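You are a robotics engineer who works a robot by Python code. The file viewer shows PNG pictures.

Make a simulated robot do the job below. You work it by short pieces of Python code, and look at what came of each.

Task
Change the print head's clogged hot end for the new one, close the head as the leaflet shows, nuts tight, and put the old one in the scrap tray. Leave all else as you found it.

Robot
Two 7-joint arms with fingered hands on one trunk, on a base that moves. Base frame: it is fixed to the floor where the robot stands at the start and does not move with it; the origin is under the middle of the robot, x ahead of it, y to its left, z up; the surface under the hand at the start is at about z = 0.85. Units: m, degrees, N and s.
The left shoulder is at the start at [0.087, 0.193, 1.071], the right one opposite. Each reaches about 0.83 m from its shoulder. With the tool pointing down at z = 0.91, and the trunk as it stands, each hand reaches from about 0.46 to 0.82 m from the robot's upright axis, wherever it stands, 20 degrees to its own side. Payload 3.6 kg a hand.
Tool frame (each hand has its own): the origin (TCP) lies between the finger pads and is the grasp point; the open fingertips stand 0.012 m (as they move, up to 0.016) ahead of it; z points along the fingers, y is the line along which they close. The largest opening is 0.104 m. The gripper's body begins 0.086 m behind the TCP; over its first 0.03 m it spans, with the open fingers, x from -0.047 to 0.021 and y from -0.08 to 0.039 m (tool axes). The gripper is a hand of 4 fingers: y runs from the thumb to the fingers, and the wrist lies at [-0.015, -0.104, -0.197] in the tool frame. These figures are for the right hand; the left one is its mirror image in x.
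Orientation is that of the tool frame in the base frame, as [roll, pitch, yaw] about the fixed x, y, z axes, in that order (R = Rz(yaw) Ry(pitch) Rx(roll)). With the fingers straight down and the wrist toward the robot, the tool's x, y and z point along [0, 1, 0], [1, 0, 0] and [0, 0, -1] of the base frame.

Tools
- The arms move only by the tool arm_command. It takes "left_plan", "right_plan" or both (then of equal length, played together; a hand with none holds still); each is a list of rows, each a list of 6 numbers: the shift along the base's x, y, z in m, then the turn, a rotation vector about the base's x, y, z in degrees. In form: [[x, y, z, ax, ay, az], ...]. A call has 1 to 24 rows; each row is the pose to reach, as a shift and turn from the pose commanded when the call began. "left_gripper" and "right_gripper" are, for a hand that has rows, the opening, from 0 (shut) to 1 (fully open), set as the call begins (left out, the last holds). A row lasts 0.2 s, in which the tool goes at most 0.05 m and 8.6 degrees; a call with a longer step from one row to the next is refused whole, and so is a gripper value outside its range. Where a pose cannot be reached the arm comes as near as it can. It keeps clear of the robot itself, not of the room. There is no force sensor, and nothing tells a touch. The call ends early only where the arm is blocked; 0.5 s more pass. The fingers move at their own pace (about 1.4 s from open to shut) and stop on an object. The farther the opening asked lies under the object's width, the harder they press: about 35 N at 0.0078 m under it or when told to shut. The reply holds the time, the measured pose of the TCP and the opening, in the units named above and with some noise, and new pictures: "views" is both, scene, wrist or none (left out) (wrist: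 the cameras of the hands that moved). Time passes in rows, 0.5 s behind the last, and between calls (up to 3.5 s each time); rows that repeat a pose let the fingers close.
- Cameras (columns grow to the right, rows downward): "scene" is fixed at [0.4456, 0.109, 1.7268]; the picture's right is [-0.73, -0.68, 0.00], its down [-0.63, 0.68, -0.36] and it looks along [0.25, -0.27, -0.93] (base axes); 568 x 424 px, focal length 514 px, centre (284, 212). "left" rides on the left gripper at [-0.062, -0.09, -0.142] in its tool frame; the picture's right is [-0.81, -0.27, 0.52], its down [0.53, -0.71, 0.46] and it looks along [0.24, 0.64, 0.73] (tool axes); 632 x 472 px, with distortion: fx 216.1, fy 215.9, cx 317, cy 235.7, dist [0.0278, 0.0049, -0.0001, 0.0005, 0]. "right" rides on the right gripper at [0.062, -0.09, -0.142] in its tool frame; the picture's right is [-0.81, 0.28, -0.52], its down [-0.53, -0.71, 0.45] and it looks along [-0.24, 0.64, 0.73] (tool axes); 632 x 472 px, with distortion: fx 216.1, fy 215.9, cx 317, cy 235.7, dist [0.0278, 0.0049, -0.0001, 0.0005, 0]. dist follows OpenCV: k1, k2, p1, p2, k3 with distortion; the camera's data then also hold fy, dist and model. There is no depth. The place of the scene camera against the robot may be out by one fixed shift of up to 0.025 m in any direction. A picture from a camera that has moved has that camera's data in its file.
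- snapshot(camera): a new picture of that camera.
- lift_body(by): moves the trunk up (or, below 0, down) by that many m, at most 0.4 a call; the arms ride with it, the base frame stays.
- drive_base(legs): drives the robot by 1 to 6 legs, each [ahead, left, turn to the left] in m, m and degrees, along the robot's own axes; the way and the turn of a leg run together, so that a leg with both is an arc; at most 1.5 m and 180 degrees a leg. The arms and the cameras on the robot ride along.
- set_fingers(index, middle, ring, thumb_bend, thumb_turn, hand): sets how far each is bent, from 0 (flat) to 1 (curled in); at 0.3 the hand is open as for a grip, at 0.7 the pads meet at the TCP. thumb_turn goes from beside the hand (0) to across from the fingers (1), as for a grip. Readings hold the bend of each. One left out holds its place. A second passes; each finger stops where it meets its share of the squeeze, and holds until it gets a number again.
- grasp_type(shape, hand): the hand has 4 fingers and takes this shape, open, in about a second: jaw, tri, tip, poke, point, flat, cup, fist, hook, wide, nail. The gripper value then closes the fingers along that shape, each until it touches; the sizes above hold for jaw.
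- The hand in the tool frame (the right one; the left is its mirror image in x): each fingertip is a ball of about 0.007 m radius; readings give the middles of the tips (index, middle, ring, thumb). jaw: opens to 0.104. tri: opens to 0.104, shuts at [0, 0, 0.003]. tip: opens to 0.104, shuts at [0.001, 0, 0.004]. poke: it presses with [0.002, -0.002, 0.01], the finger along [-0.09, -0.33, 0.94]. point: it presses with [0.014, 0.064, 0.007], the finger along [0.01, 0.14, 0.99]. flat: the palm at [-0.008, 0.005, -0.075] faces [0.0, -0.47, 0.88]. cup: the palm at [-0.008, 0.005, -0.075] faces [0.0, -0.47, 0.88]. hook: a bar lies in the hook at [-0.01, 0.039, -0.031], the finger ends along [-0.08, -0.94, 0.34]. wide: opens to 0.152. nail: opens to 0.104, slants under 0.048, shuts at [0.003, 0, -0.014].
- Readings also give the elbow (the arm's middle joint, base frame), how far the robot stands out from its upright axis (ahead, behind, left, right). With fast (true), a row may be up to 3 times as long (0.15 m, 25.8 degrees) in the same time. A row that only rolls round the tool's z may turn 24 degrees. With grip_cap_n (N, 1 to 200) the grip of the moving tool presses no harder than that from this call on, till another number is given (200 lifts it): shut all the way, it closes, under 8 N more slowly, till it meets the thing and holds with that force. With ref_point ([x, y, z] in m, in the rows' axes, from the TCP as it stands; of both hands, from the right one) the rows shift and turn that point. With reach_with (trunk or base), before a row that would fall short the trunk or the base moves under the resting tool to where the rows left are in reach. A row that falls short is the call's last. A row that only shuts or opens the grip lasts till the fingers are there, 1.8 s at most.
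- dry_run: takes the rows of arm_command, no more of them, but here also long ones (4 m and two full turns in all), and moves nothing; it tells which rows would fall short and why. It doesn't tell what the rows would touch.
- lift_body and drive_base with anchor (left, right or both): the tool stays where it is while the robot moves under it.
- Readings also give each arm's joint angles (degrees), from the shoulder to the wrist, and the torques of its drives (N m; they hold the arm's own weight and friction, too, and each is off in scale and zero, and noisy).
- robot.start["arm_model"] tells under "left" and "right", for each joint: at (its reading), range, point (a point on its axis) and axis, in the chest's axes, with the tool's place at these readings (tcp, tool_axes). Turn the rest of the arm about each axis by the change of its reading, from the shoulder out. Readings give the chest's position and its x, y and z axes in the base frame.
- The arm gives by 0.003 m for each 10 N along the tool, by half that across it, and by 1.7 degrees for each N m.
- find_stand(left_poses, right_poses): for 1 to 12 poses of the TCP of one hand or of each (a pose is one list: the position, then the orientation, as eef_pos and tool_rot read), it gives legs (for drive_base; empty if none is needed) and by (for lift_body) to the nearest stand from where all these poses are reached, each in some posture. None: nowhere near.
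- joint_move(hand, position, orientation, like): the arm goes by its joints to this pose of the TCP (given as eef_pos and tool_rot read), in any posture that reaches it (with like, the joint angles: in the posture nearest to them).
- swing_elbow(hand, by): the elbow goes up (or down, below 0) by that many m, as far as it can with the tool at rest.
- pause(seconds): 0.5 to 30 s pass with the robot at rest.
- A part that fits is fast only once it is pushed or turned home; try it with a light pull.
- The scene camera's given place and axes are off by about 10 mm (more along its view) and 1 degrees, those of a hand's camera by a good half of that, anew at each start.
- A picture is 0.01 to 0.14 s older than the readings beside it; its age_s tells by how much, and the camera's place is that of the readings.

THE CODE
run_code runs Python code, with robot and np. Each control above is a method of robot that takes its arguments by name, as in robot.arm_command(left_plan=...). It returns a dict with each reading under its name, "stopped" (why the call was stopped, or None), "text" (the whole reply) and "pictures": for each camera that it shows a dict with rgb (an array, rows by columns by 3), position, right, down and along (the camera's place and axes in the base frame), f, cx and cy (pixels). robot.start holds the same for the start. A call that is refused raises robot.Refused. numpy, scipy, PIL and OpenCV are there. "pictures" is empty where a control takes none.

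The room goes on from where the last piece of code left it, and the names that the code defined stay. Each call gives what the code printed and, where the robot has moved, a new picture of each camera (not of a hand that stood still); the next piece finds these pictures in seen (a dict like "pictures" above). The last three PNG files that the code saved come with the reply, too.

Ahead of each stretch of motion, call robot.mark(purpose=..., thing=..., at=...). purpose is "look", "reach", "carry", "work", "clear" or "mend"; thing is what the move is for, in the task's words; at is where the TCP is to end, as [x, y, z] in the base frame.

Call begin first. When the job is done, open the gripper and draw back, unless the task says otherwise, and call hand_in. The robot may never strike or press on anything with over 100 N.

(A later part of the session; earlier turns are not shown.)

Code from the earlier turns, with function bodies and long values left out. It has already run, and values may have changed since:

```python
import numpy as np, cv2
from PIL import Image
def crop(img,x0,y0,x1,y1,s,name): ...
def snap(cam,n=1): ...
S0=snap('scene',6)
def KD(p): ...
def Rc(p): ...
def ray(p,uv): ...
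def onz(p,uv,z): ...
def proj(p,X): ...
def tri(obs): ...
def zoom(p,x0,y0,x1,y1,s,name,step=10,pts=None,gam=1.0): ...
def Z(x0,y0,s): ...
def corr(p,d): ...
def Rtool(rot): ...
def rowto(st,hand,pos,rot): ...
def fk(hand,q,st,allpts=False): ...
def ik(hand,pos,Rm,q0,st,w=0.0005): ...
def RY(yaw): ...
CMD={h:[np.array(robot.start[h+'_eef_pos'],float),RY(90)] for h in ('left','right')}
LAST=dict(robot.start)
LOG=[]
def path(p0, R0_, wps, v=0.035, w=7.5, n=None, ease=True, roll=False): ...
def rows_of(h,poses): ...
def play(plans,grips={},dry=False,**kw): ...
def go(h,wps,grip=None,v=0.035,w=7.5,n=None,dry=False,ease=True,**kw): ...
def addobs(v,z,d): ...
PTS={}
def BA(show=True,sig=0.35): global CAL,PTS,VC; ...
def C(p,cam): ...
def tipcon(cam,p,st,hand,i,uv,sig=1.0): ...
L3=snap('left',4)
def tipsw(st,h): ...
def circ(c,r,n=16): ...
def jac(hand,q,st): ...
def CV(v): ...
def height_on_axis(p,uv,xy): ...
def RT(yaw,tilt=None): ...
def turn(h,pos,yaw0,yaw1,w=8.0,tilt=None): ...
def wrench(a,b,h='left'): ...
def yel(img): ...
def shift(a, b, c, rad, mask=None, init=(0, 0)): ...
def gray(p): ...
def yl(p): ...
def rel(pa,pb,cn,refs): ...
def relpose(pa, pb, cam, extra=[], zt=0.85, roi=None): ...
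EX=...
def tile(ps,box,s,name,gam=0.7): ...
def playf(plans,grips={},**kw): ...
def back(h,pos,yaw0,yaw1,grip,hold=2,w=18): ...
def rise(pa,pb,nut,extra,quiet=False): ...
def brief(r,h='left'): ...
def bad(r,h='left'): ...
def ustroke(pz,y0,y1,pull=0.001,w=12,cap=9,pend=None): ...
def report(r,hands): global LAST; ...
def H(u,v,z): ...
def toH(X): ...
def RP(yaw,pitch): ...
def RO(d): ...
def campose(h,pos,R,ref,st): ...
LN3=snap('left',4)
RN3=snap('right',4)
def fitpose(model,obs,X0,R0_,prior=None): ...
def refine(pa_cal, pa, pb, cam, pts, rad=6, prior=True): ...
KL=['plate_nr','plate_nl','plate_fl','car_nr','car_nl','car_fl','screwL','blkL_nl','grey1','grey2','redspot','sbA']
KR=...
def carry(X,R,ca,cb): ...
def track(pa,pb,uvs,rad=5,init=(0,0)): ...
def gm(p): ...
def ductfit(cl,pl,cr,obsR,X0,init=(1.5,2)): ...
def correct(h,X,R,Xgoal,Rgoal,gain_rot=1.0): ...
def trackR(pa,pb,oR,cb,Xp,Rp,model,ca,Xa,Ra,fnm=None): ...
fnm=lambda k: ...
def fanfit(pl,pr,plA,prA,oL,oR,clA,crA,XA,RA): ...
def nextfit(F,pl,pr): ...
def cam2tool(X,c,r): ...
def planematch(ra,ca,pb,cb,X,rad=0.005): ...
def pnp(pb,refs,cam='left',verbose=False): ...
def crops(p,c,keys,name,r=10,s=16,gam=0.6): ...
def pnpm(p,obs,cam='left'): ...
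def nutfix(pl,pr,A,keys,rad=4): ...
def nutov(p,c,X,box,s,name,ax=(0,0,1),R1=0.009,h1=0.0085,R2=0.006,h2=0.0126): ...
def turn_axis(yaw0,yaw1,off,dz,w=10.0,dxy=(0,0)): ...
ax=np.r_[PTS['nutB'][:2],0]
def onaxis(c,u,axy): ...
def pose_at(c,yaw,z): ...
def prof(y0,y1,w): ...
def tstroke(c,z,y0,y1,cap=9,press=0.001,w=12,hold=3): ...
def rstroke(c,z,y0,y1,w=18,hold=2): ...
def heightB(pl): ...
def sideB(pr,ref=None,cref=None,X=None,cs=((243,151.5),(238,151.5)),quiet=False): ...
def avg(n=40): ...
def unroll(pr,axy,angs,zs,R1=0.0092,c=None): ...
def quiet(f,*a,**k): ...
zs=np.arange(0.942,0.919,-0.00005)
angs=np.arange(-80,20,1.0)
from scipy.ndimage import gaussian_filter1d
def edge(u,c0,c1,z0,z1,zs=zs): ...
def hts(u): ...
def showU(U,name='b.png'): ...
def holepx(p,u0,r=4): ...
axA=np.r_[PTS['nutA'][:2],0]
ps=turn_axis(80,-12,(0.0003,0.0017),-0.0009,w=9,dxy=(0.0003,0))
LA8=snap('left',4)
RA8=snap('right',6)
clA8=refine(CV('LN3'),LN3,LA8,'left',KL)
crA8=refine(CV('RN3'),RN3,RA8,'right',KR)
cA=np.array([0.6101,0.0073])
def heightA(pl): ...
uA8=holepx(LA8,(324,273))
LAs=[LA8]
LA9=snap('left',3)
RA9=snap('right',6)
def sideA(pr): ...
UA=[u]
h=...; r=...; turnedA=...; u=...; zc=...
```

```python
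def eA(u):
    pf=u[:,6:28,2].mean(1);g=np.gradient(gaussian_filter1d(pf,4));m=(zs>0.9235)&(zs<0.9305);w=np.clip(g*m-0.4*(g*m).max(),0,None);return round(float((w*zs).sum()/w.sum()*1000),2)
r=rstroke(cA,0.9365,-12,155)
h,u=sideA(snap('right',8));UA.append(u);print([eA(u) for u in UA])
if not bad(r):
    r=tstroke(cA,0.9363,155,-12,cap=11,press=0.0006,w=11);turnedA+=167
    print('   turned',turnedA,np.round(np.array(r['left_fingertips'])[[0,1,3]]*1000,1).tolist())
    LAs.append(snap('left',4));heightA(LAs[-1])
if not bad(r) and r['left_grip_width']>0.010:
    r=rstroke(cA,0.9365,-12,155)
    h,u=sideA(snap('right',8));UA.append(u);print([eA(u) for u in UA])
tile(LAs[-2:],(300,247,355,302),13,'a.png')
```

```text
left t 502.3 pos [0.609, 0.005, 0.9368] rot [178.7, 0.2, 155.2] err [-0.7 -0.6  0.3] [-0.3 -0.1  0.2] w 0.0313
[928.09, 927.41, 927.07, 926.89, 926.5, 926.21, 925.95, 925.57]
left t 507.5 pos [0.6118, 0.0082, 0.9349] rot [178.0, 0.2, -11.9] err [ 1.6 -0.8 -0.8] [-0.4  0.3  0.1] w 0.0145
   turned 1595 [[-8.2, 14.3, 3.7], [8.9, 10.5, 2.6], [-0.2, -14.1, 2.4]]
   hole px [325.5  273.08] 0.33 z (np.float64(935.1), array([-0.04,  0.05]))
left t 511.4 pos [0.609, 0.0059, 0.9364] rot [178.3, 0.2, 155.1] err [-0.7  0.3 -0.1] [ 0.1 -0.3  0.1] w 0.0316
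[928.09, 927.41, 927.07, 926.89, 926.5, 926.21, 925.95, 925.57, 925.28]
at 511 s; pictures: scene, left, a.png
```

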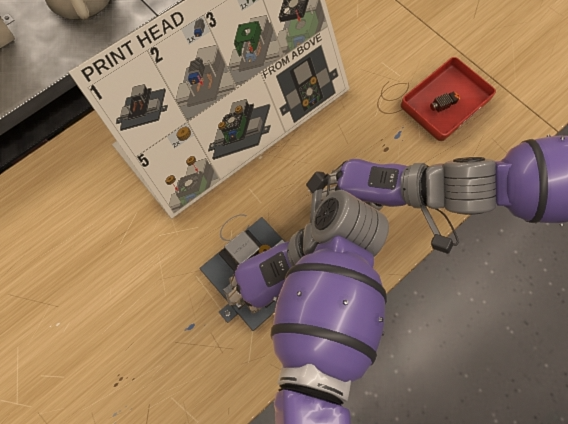

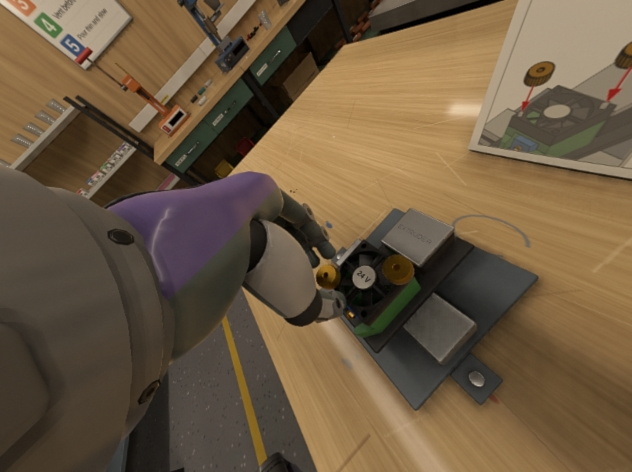

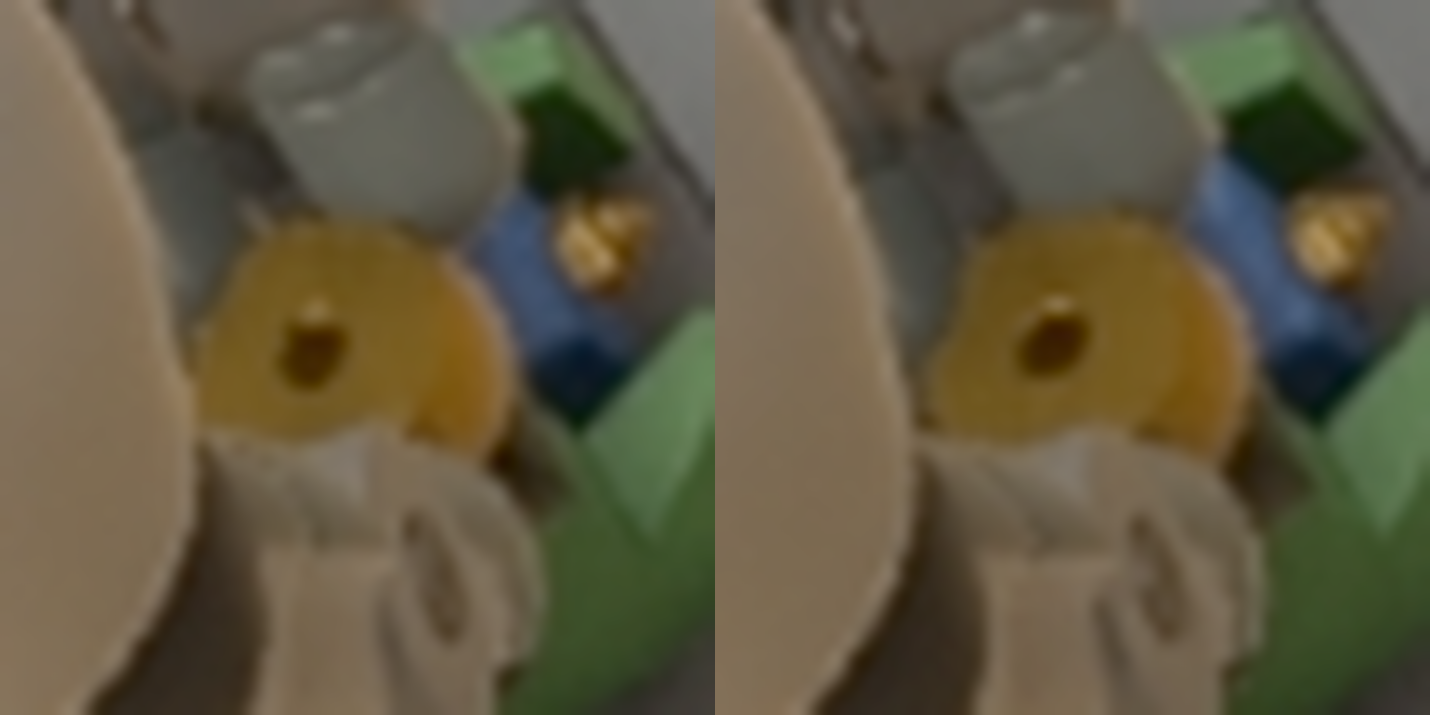

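```python
r=tstroke(cA,0.9362,155,-12,cap=13,press=0.0005,w=10,hold=4);turnedA+=167
print(np.round(np.array(r['left_fingertips'])[[0,1,3]]*1000,1).tolist())
LAs.append(snap('left',6));heightA(LAs[-1])
tile(LAs[-3:],(300,247,355,302),11,'a.png')
```

```text
left t 517.3 pos [0.6163, 0.0091, 0.9336] rot [178.3, -0.5, -11.5] err [ 6.1  0.1 -2.1] [-0.3 -0.4  0.5] w 0.0123
[[-10.6, 16.9, 4.8], [9.4, 6.4, 2.4], [0.1, -12.3, 1.4]]
   hole px [328.42 269.36] 0.56 z (np.float64(934.74), array([-0.07,  0.09]))
at 517 s; pictures: scene, left, a.png
```

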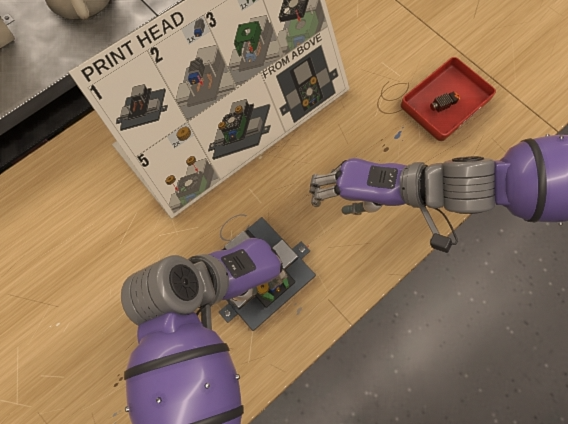

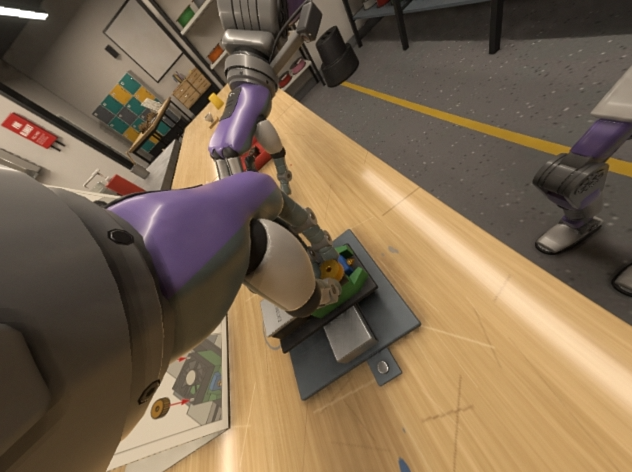

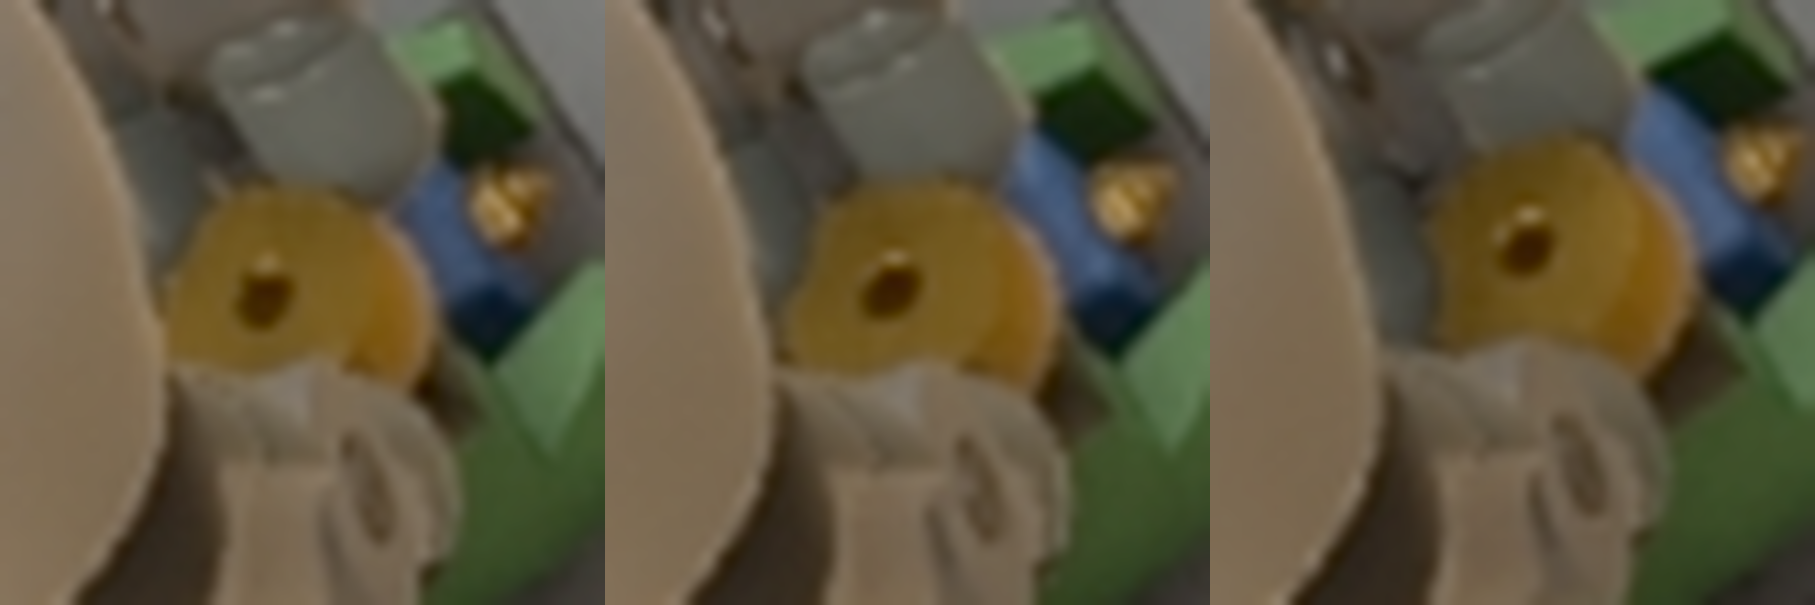

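```python
print('side load',wrench(LAST,LOG[-3][1]))
p,R_=CMD['left']
robot.mark(purpose='clear',thing='nut',at=[0.61,0.0075,0.96])
pq=np.array([0.6101,0.0076,0.9364])
r=play({'left':[(p+[0.003,0,0],R_),(p+[0.002,0,0.0003],R_),(p+[0.001,-0.0005,0.0006],RT(-9,-0.8)),(pq,RT(-5,0))]},{'left':0.36})
LA20=snap('left',8);RA20=snap('right',8)
EX3=EX[:7]+[(H(0.055,0.0,0.908),8),(PTS['ext_nl'],5),(PTS['ext_fl'],5)]
rise(L3,LA20,'nutA',EX3)
tile([L3,LA20],(260,225,400,345),6,'a.png')
zoom(RA20,140,90,270,200,8,'b.png',gam=0.7)
```

```text
side load [-7.49 -0.01 -1.03  0.02 -0.35  0.29]
left t 518.6 pos [0.6108, 0.0076, 0.9358] rot [-180.0, -0.3, -5.1] err [ 0.7  0.  -0.6] [-0.  -0.3 -0.1] w 0.0377
n 41 med 0.079 [ 0.33  0.09 -0.61  0.11  0.27 -0.06]
   outline rise mm -0.25 side px -0.39 0.32
   hole rise mm -0.32 side px -0.19 0.24
at 519 s; pictures: scene, left, a.png, b.png
```

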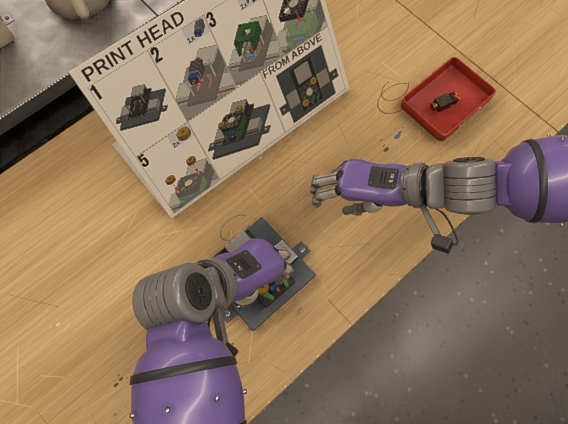

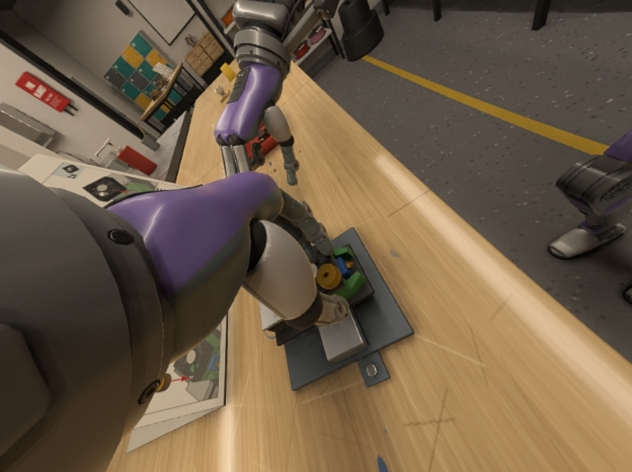

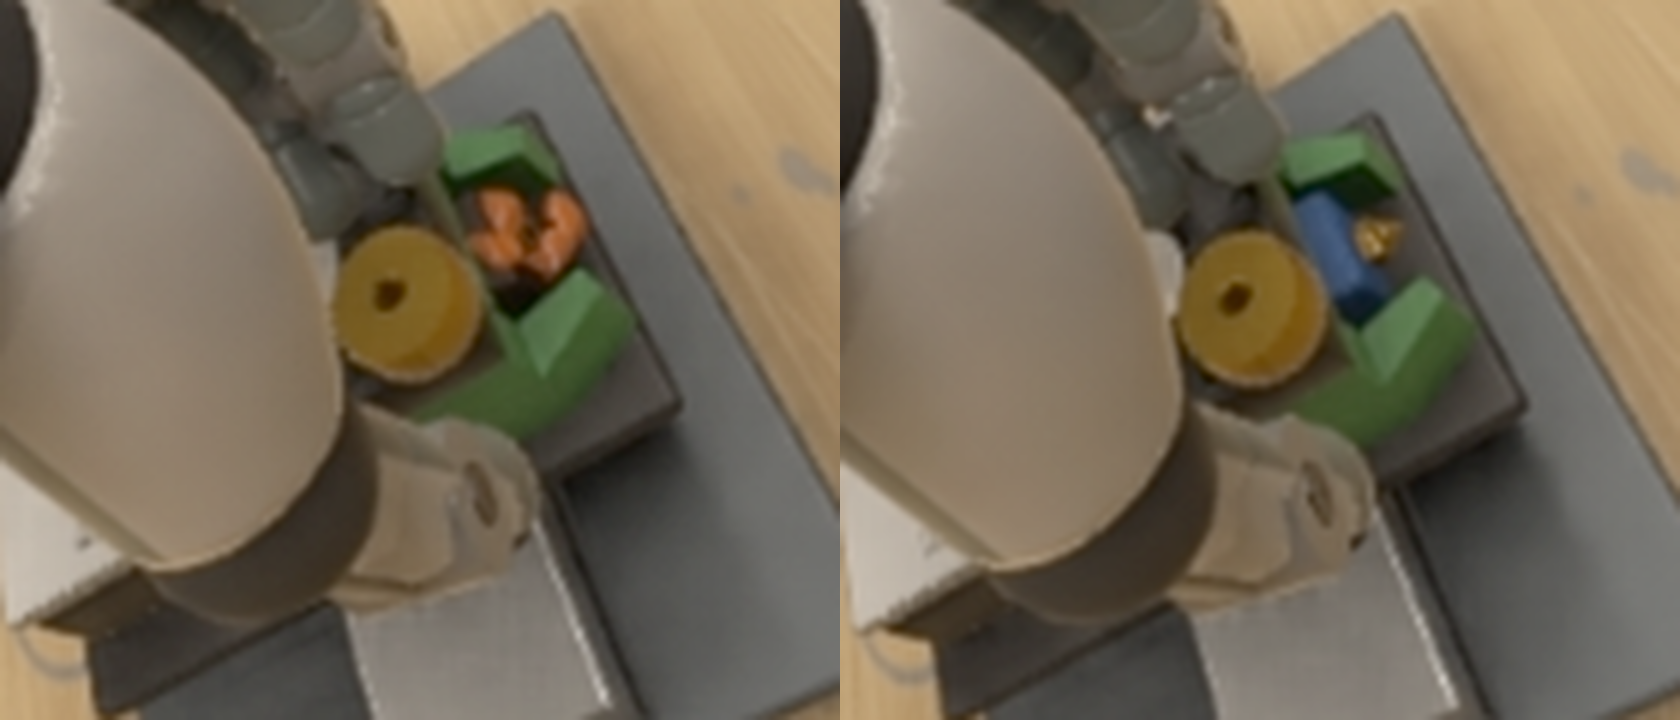

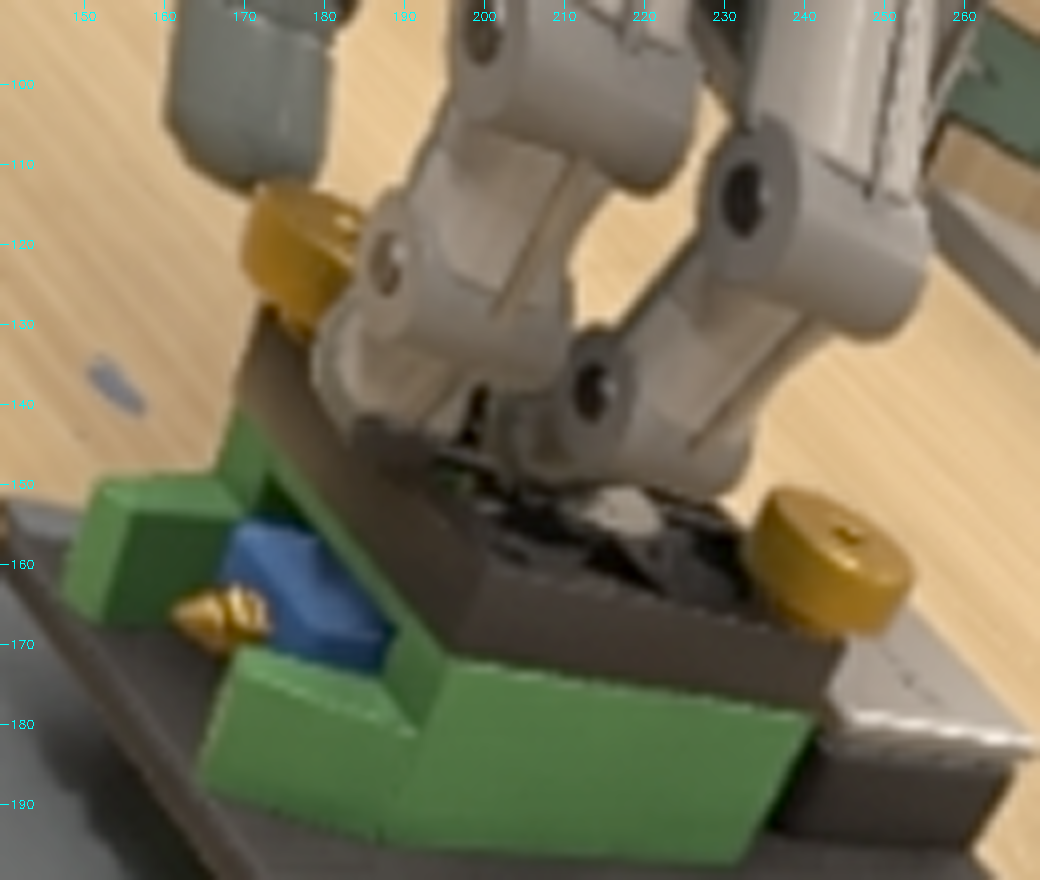

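```python
h,u=sideA(RA20);UA.append(u);print('A',[eA(u) for u in UA])
ub=quiet(unroll,RA20,ax,angs,zs);print('B',edge(ub,8,25,0.9235,0.9295))
showU(UA[-4:]+[ub])
rise(L3,LA20,'nutA',EX[:7]);rise(L3,LA20,'nutA',EX[:7]+[(H(0.062,0.008,0.908),6),(PTS['ext_fl'],5),(PTS['car_fl'],5)])
c3=refine(CV('LN3'),LN3,L3,'left',KL);c20=refine(c3,L3,LA20,'left',KL+['plate_fr','ext_fl'])
u3=holepx(L3,(324,274));s,q=shift(gray(L3),gray(LA20),u3,6,init=(1,0.5));print(onaxis(c3,u3,axA),onaxis(c20,u3+s,axA),q)
```

```text
A [928.09, 927.41, 927.07, 926.89, 926.5, 926.21, 925.95, 925.57, 925.28, 925.3]
B 925.38
n 38 med 0.063 [ 0.48 -0.05 -0.68  0.09  0.23 -0.03]
   outline rise mm -0.21 side px -0.3 0.32
   hole rise mm -0.29 side px -0.11 0.24
n 41 med 0.068 [ 0.49 -0.13 -0.67  0.08  0.24 -0.02]
   outline rise mm -0.19 side px -0.26 0.32
   hole rise mm -0.26 side px -0.06 0.24
left n 9 of 12 med px 0.08 [-0.44  0.49  0.11  0.04 -0.01  0.07]
left n 12 of 14 med px 0.08 [ 0.09 -0.2  -0.27 -0.02  0.23  0.05]
(np.float64(935.12), array([ 0.15, -0.23])) (np.float64(934.96), array([ 0.08, -0.12])) 0.21962765
at 519 s; pictures: b.png
```

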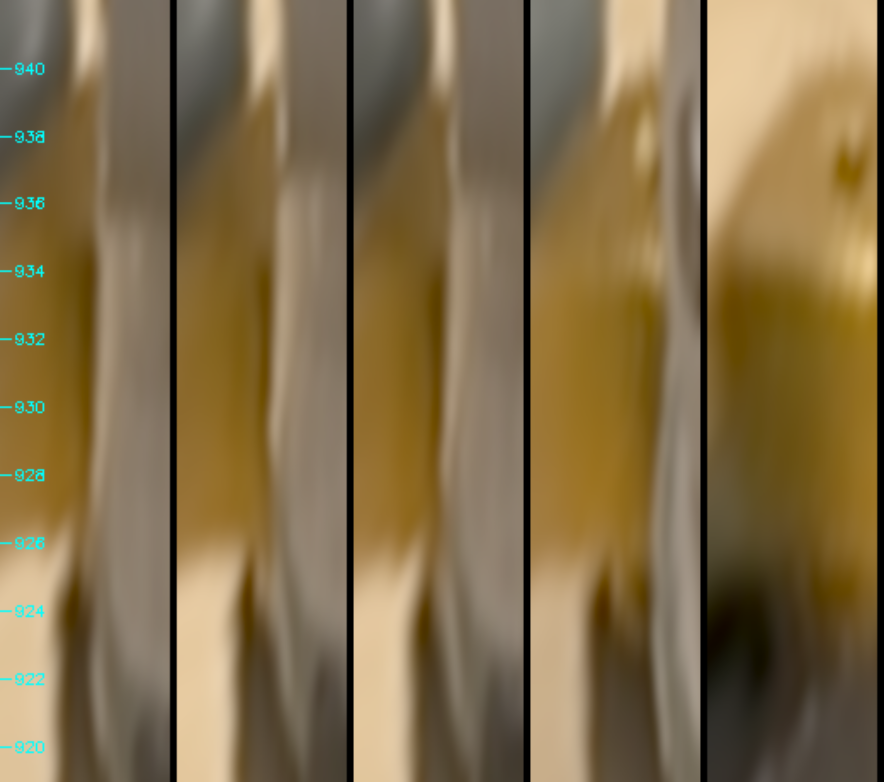

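```python
p,R_=CMD['left'];pr_,Rr=CMD['right']
pLend=np.array([0.55,0.17,1.04]);pRend=np.array([0.56,-0.25,1.02])
robot.mark(purpose='clear',thing='print head',at=pLend.tolist())
r=play({'left':[(p+[0,0,0.008],R_),(p+[0,0,0.028],R_)],'right':[(pr_+[0,0,0.006],Rr),(pr_+[-0.003,-0.003,0.022],Rr)]})
PL=path(*CMD['left'],[(np.array([0.595,0.05,1.0]),RY(6)),(pLend,RY(35))],0.035,7.5,None,True)
PR=path(*CMD['right'],[(pRend,Rr)],0.035,7.5,len(PL),True)
d=play({'left':PL,'right':PR},dry=True)
r=play({'left':PL,'right':PR},{'left':1.0,'right':1.0})
SF=snap('scene',4);LZ=snap('left',3);RZ=snap('right',3)
Image.fromarray(np.hstack([cv2.resize(x['rgb'],None,fx=1.7,fy=1.7,interpolation=cv2.INTER_CUBIC) for x in(S0,SF)])).save('a.png')
ims=[]
for x in (S0,SF): ims.append(cv2.resize((255*(x['rgb'][205:335,195:325]/255.)**0.7).astype(np.uint8),None,fx=6,fy=6,interpolation=cv2.INTER_CUBIC))
Image.fromarray(np.hstack(ims)).save('b.png')
zoom(SF,370,45,510,150,7,'c.png',step=20,gam=0.8)
```

```text
left t 519.5 pos [0.6088, 0.0087, 0.9631] rot [-180.0, -0.2, -5.1] err [-1.3  1.1 -1.3] [-0.  -0.2 -0.1] w 0.0373
right t 519.5 pos [0.622, -0.1785, 0.9378] rot [156.9, -0.1, 118.9] err [ 0.  -0.5  0.8] [ 0.1 -0.  -0.1] w 0.0399
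every row is in reach
left t 521.4 pos [0.5498, 0.1701, 1.0384] rot [179.9, -0.1, 34.9] err [-0.2  0.1 -1.6] [-0.  -0.1 -0.1] w 0.096
right t 521.4 pos [0.5593, -0.2503, 1.0195] rot [156.9, -0.1, 119.0] err [-0.7 -0.3 -0.5] [ 0.1 -0.  -0. ] w 0.0992
at 523 s; pictures: scene, right, left, a.png, b.png, c.png
```

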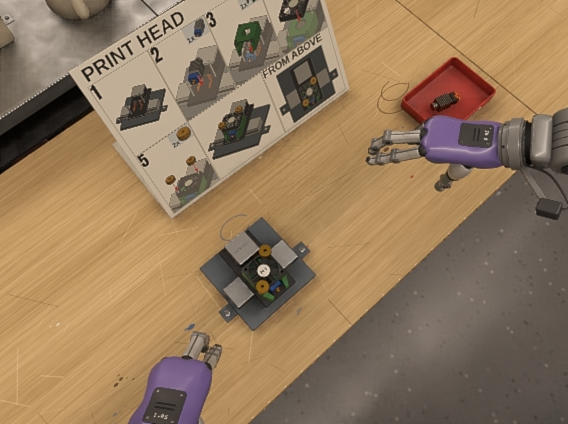

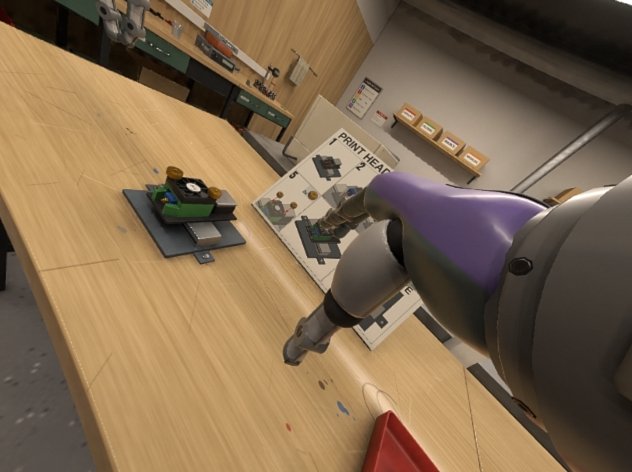

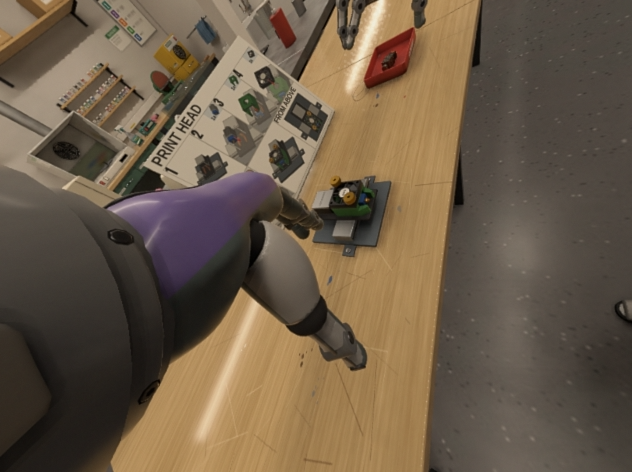

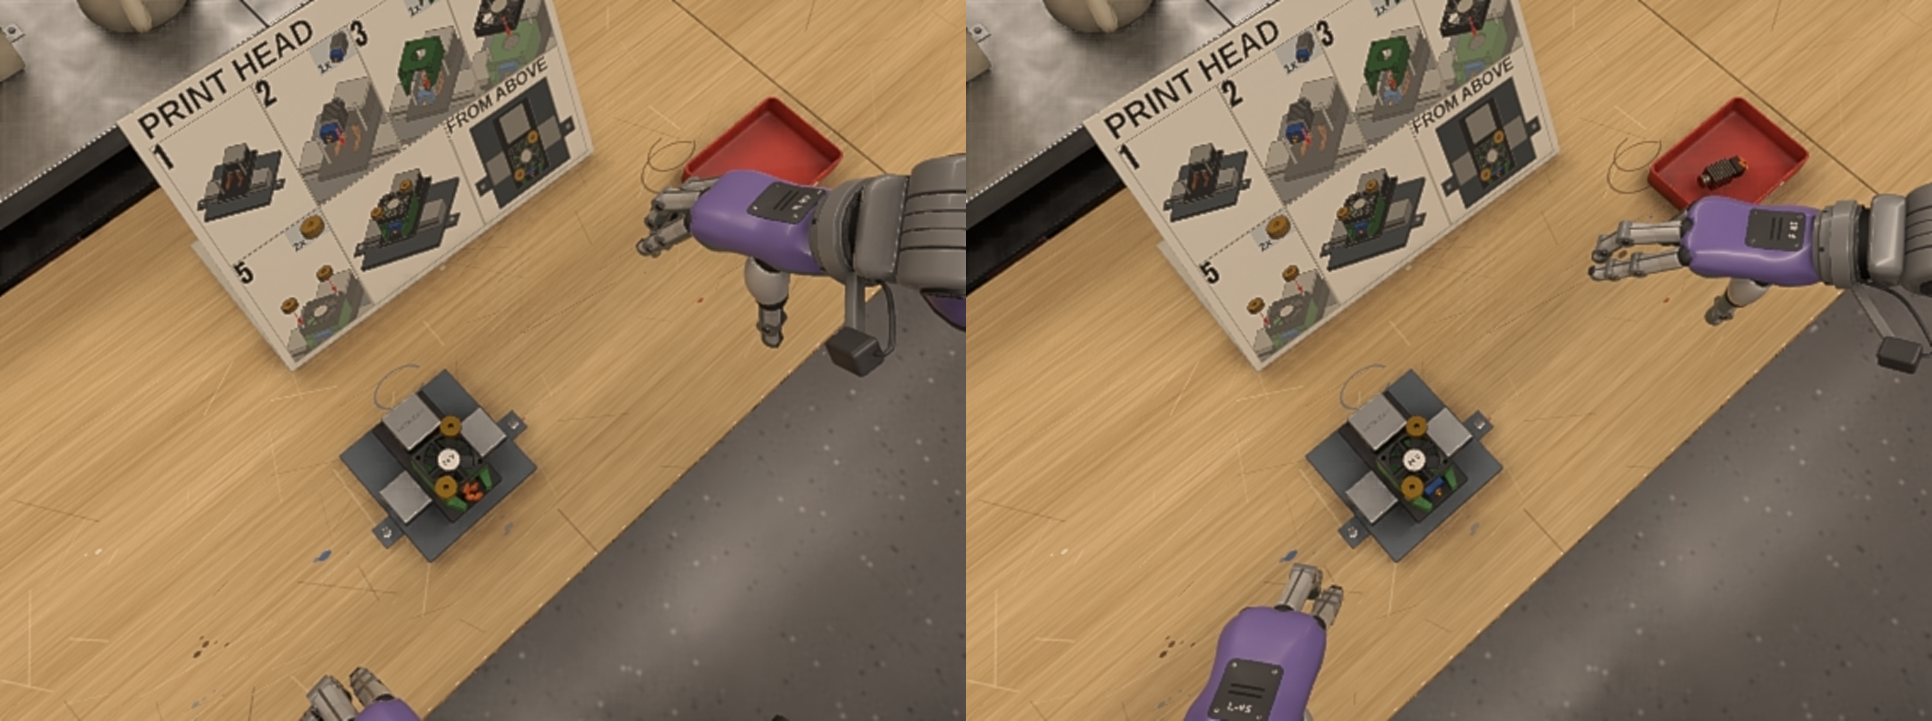

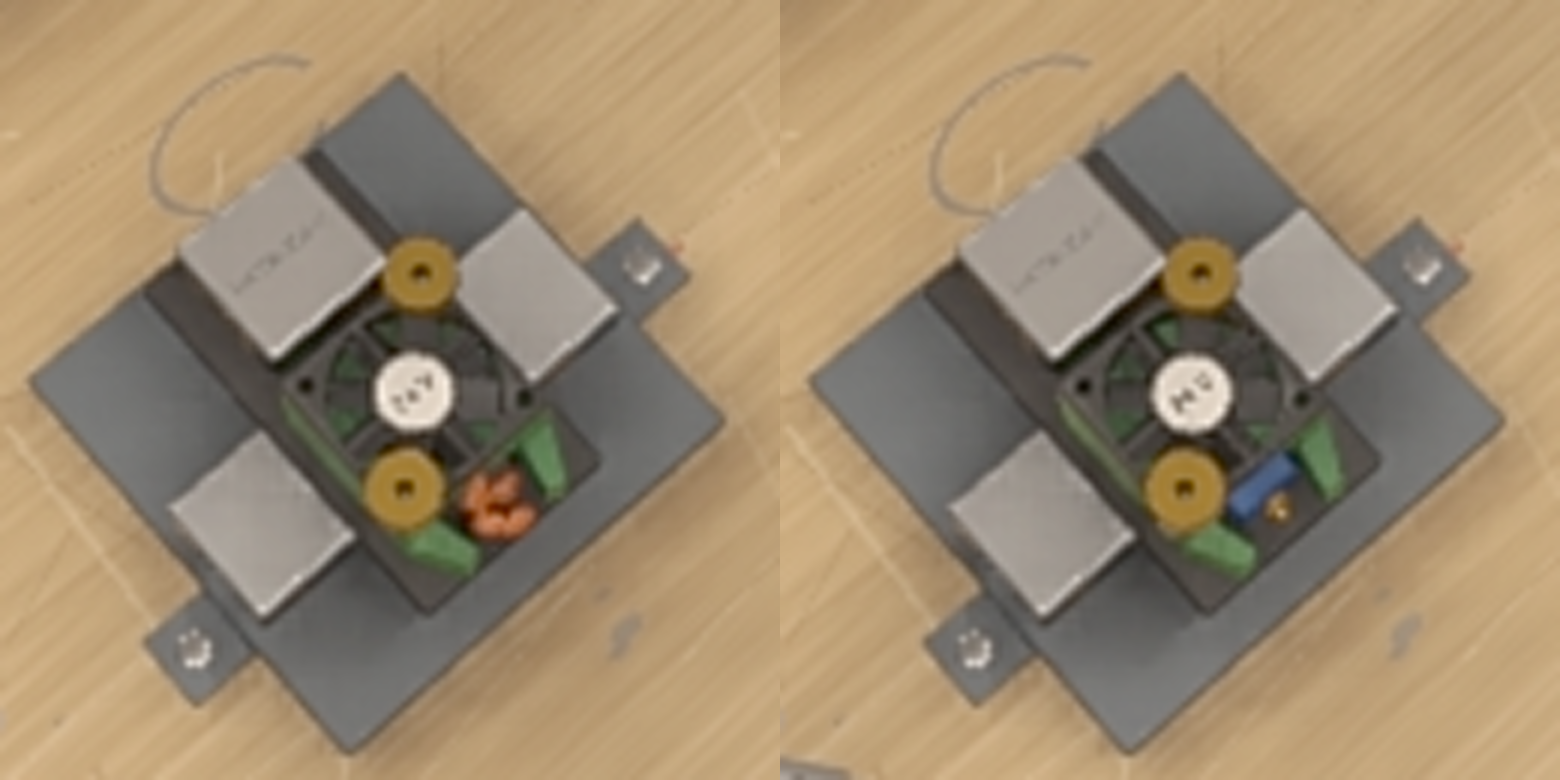

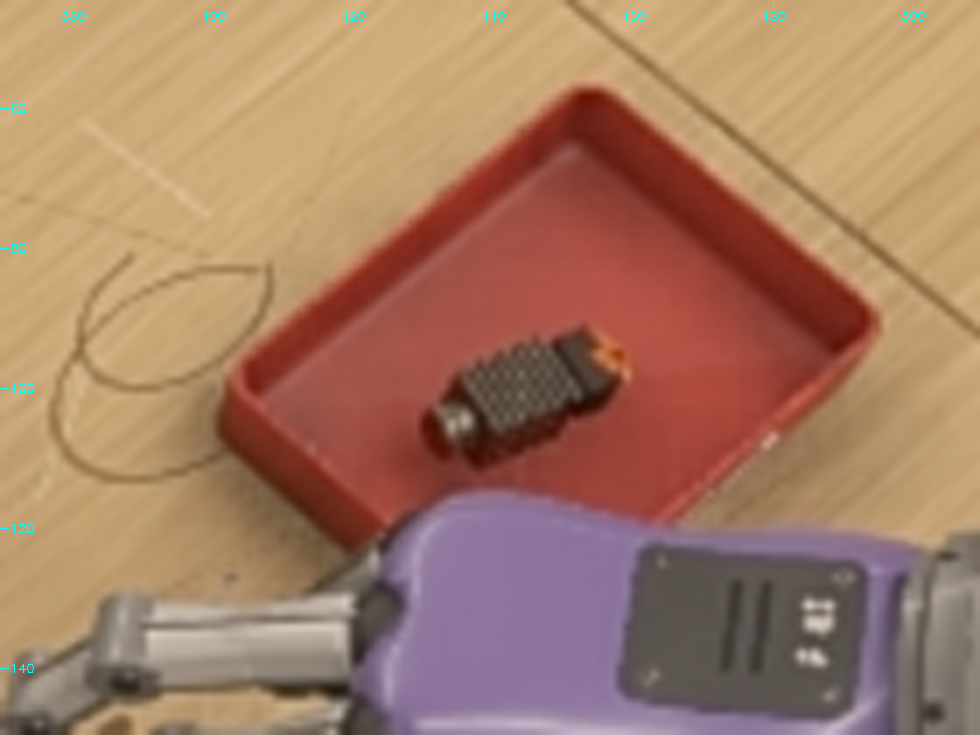

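Request:
hand_in()

```text
Handed in.
```

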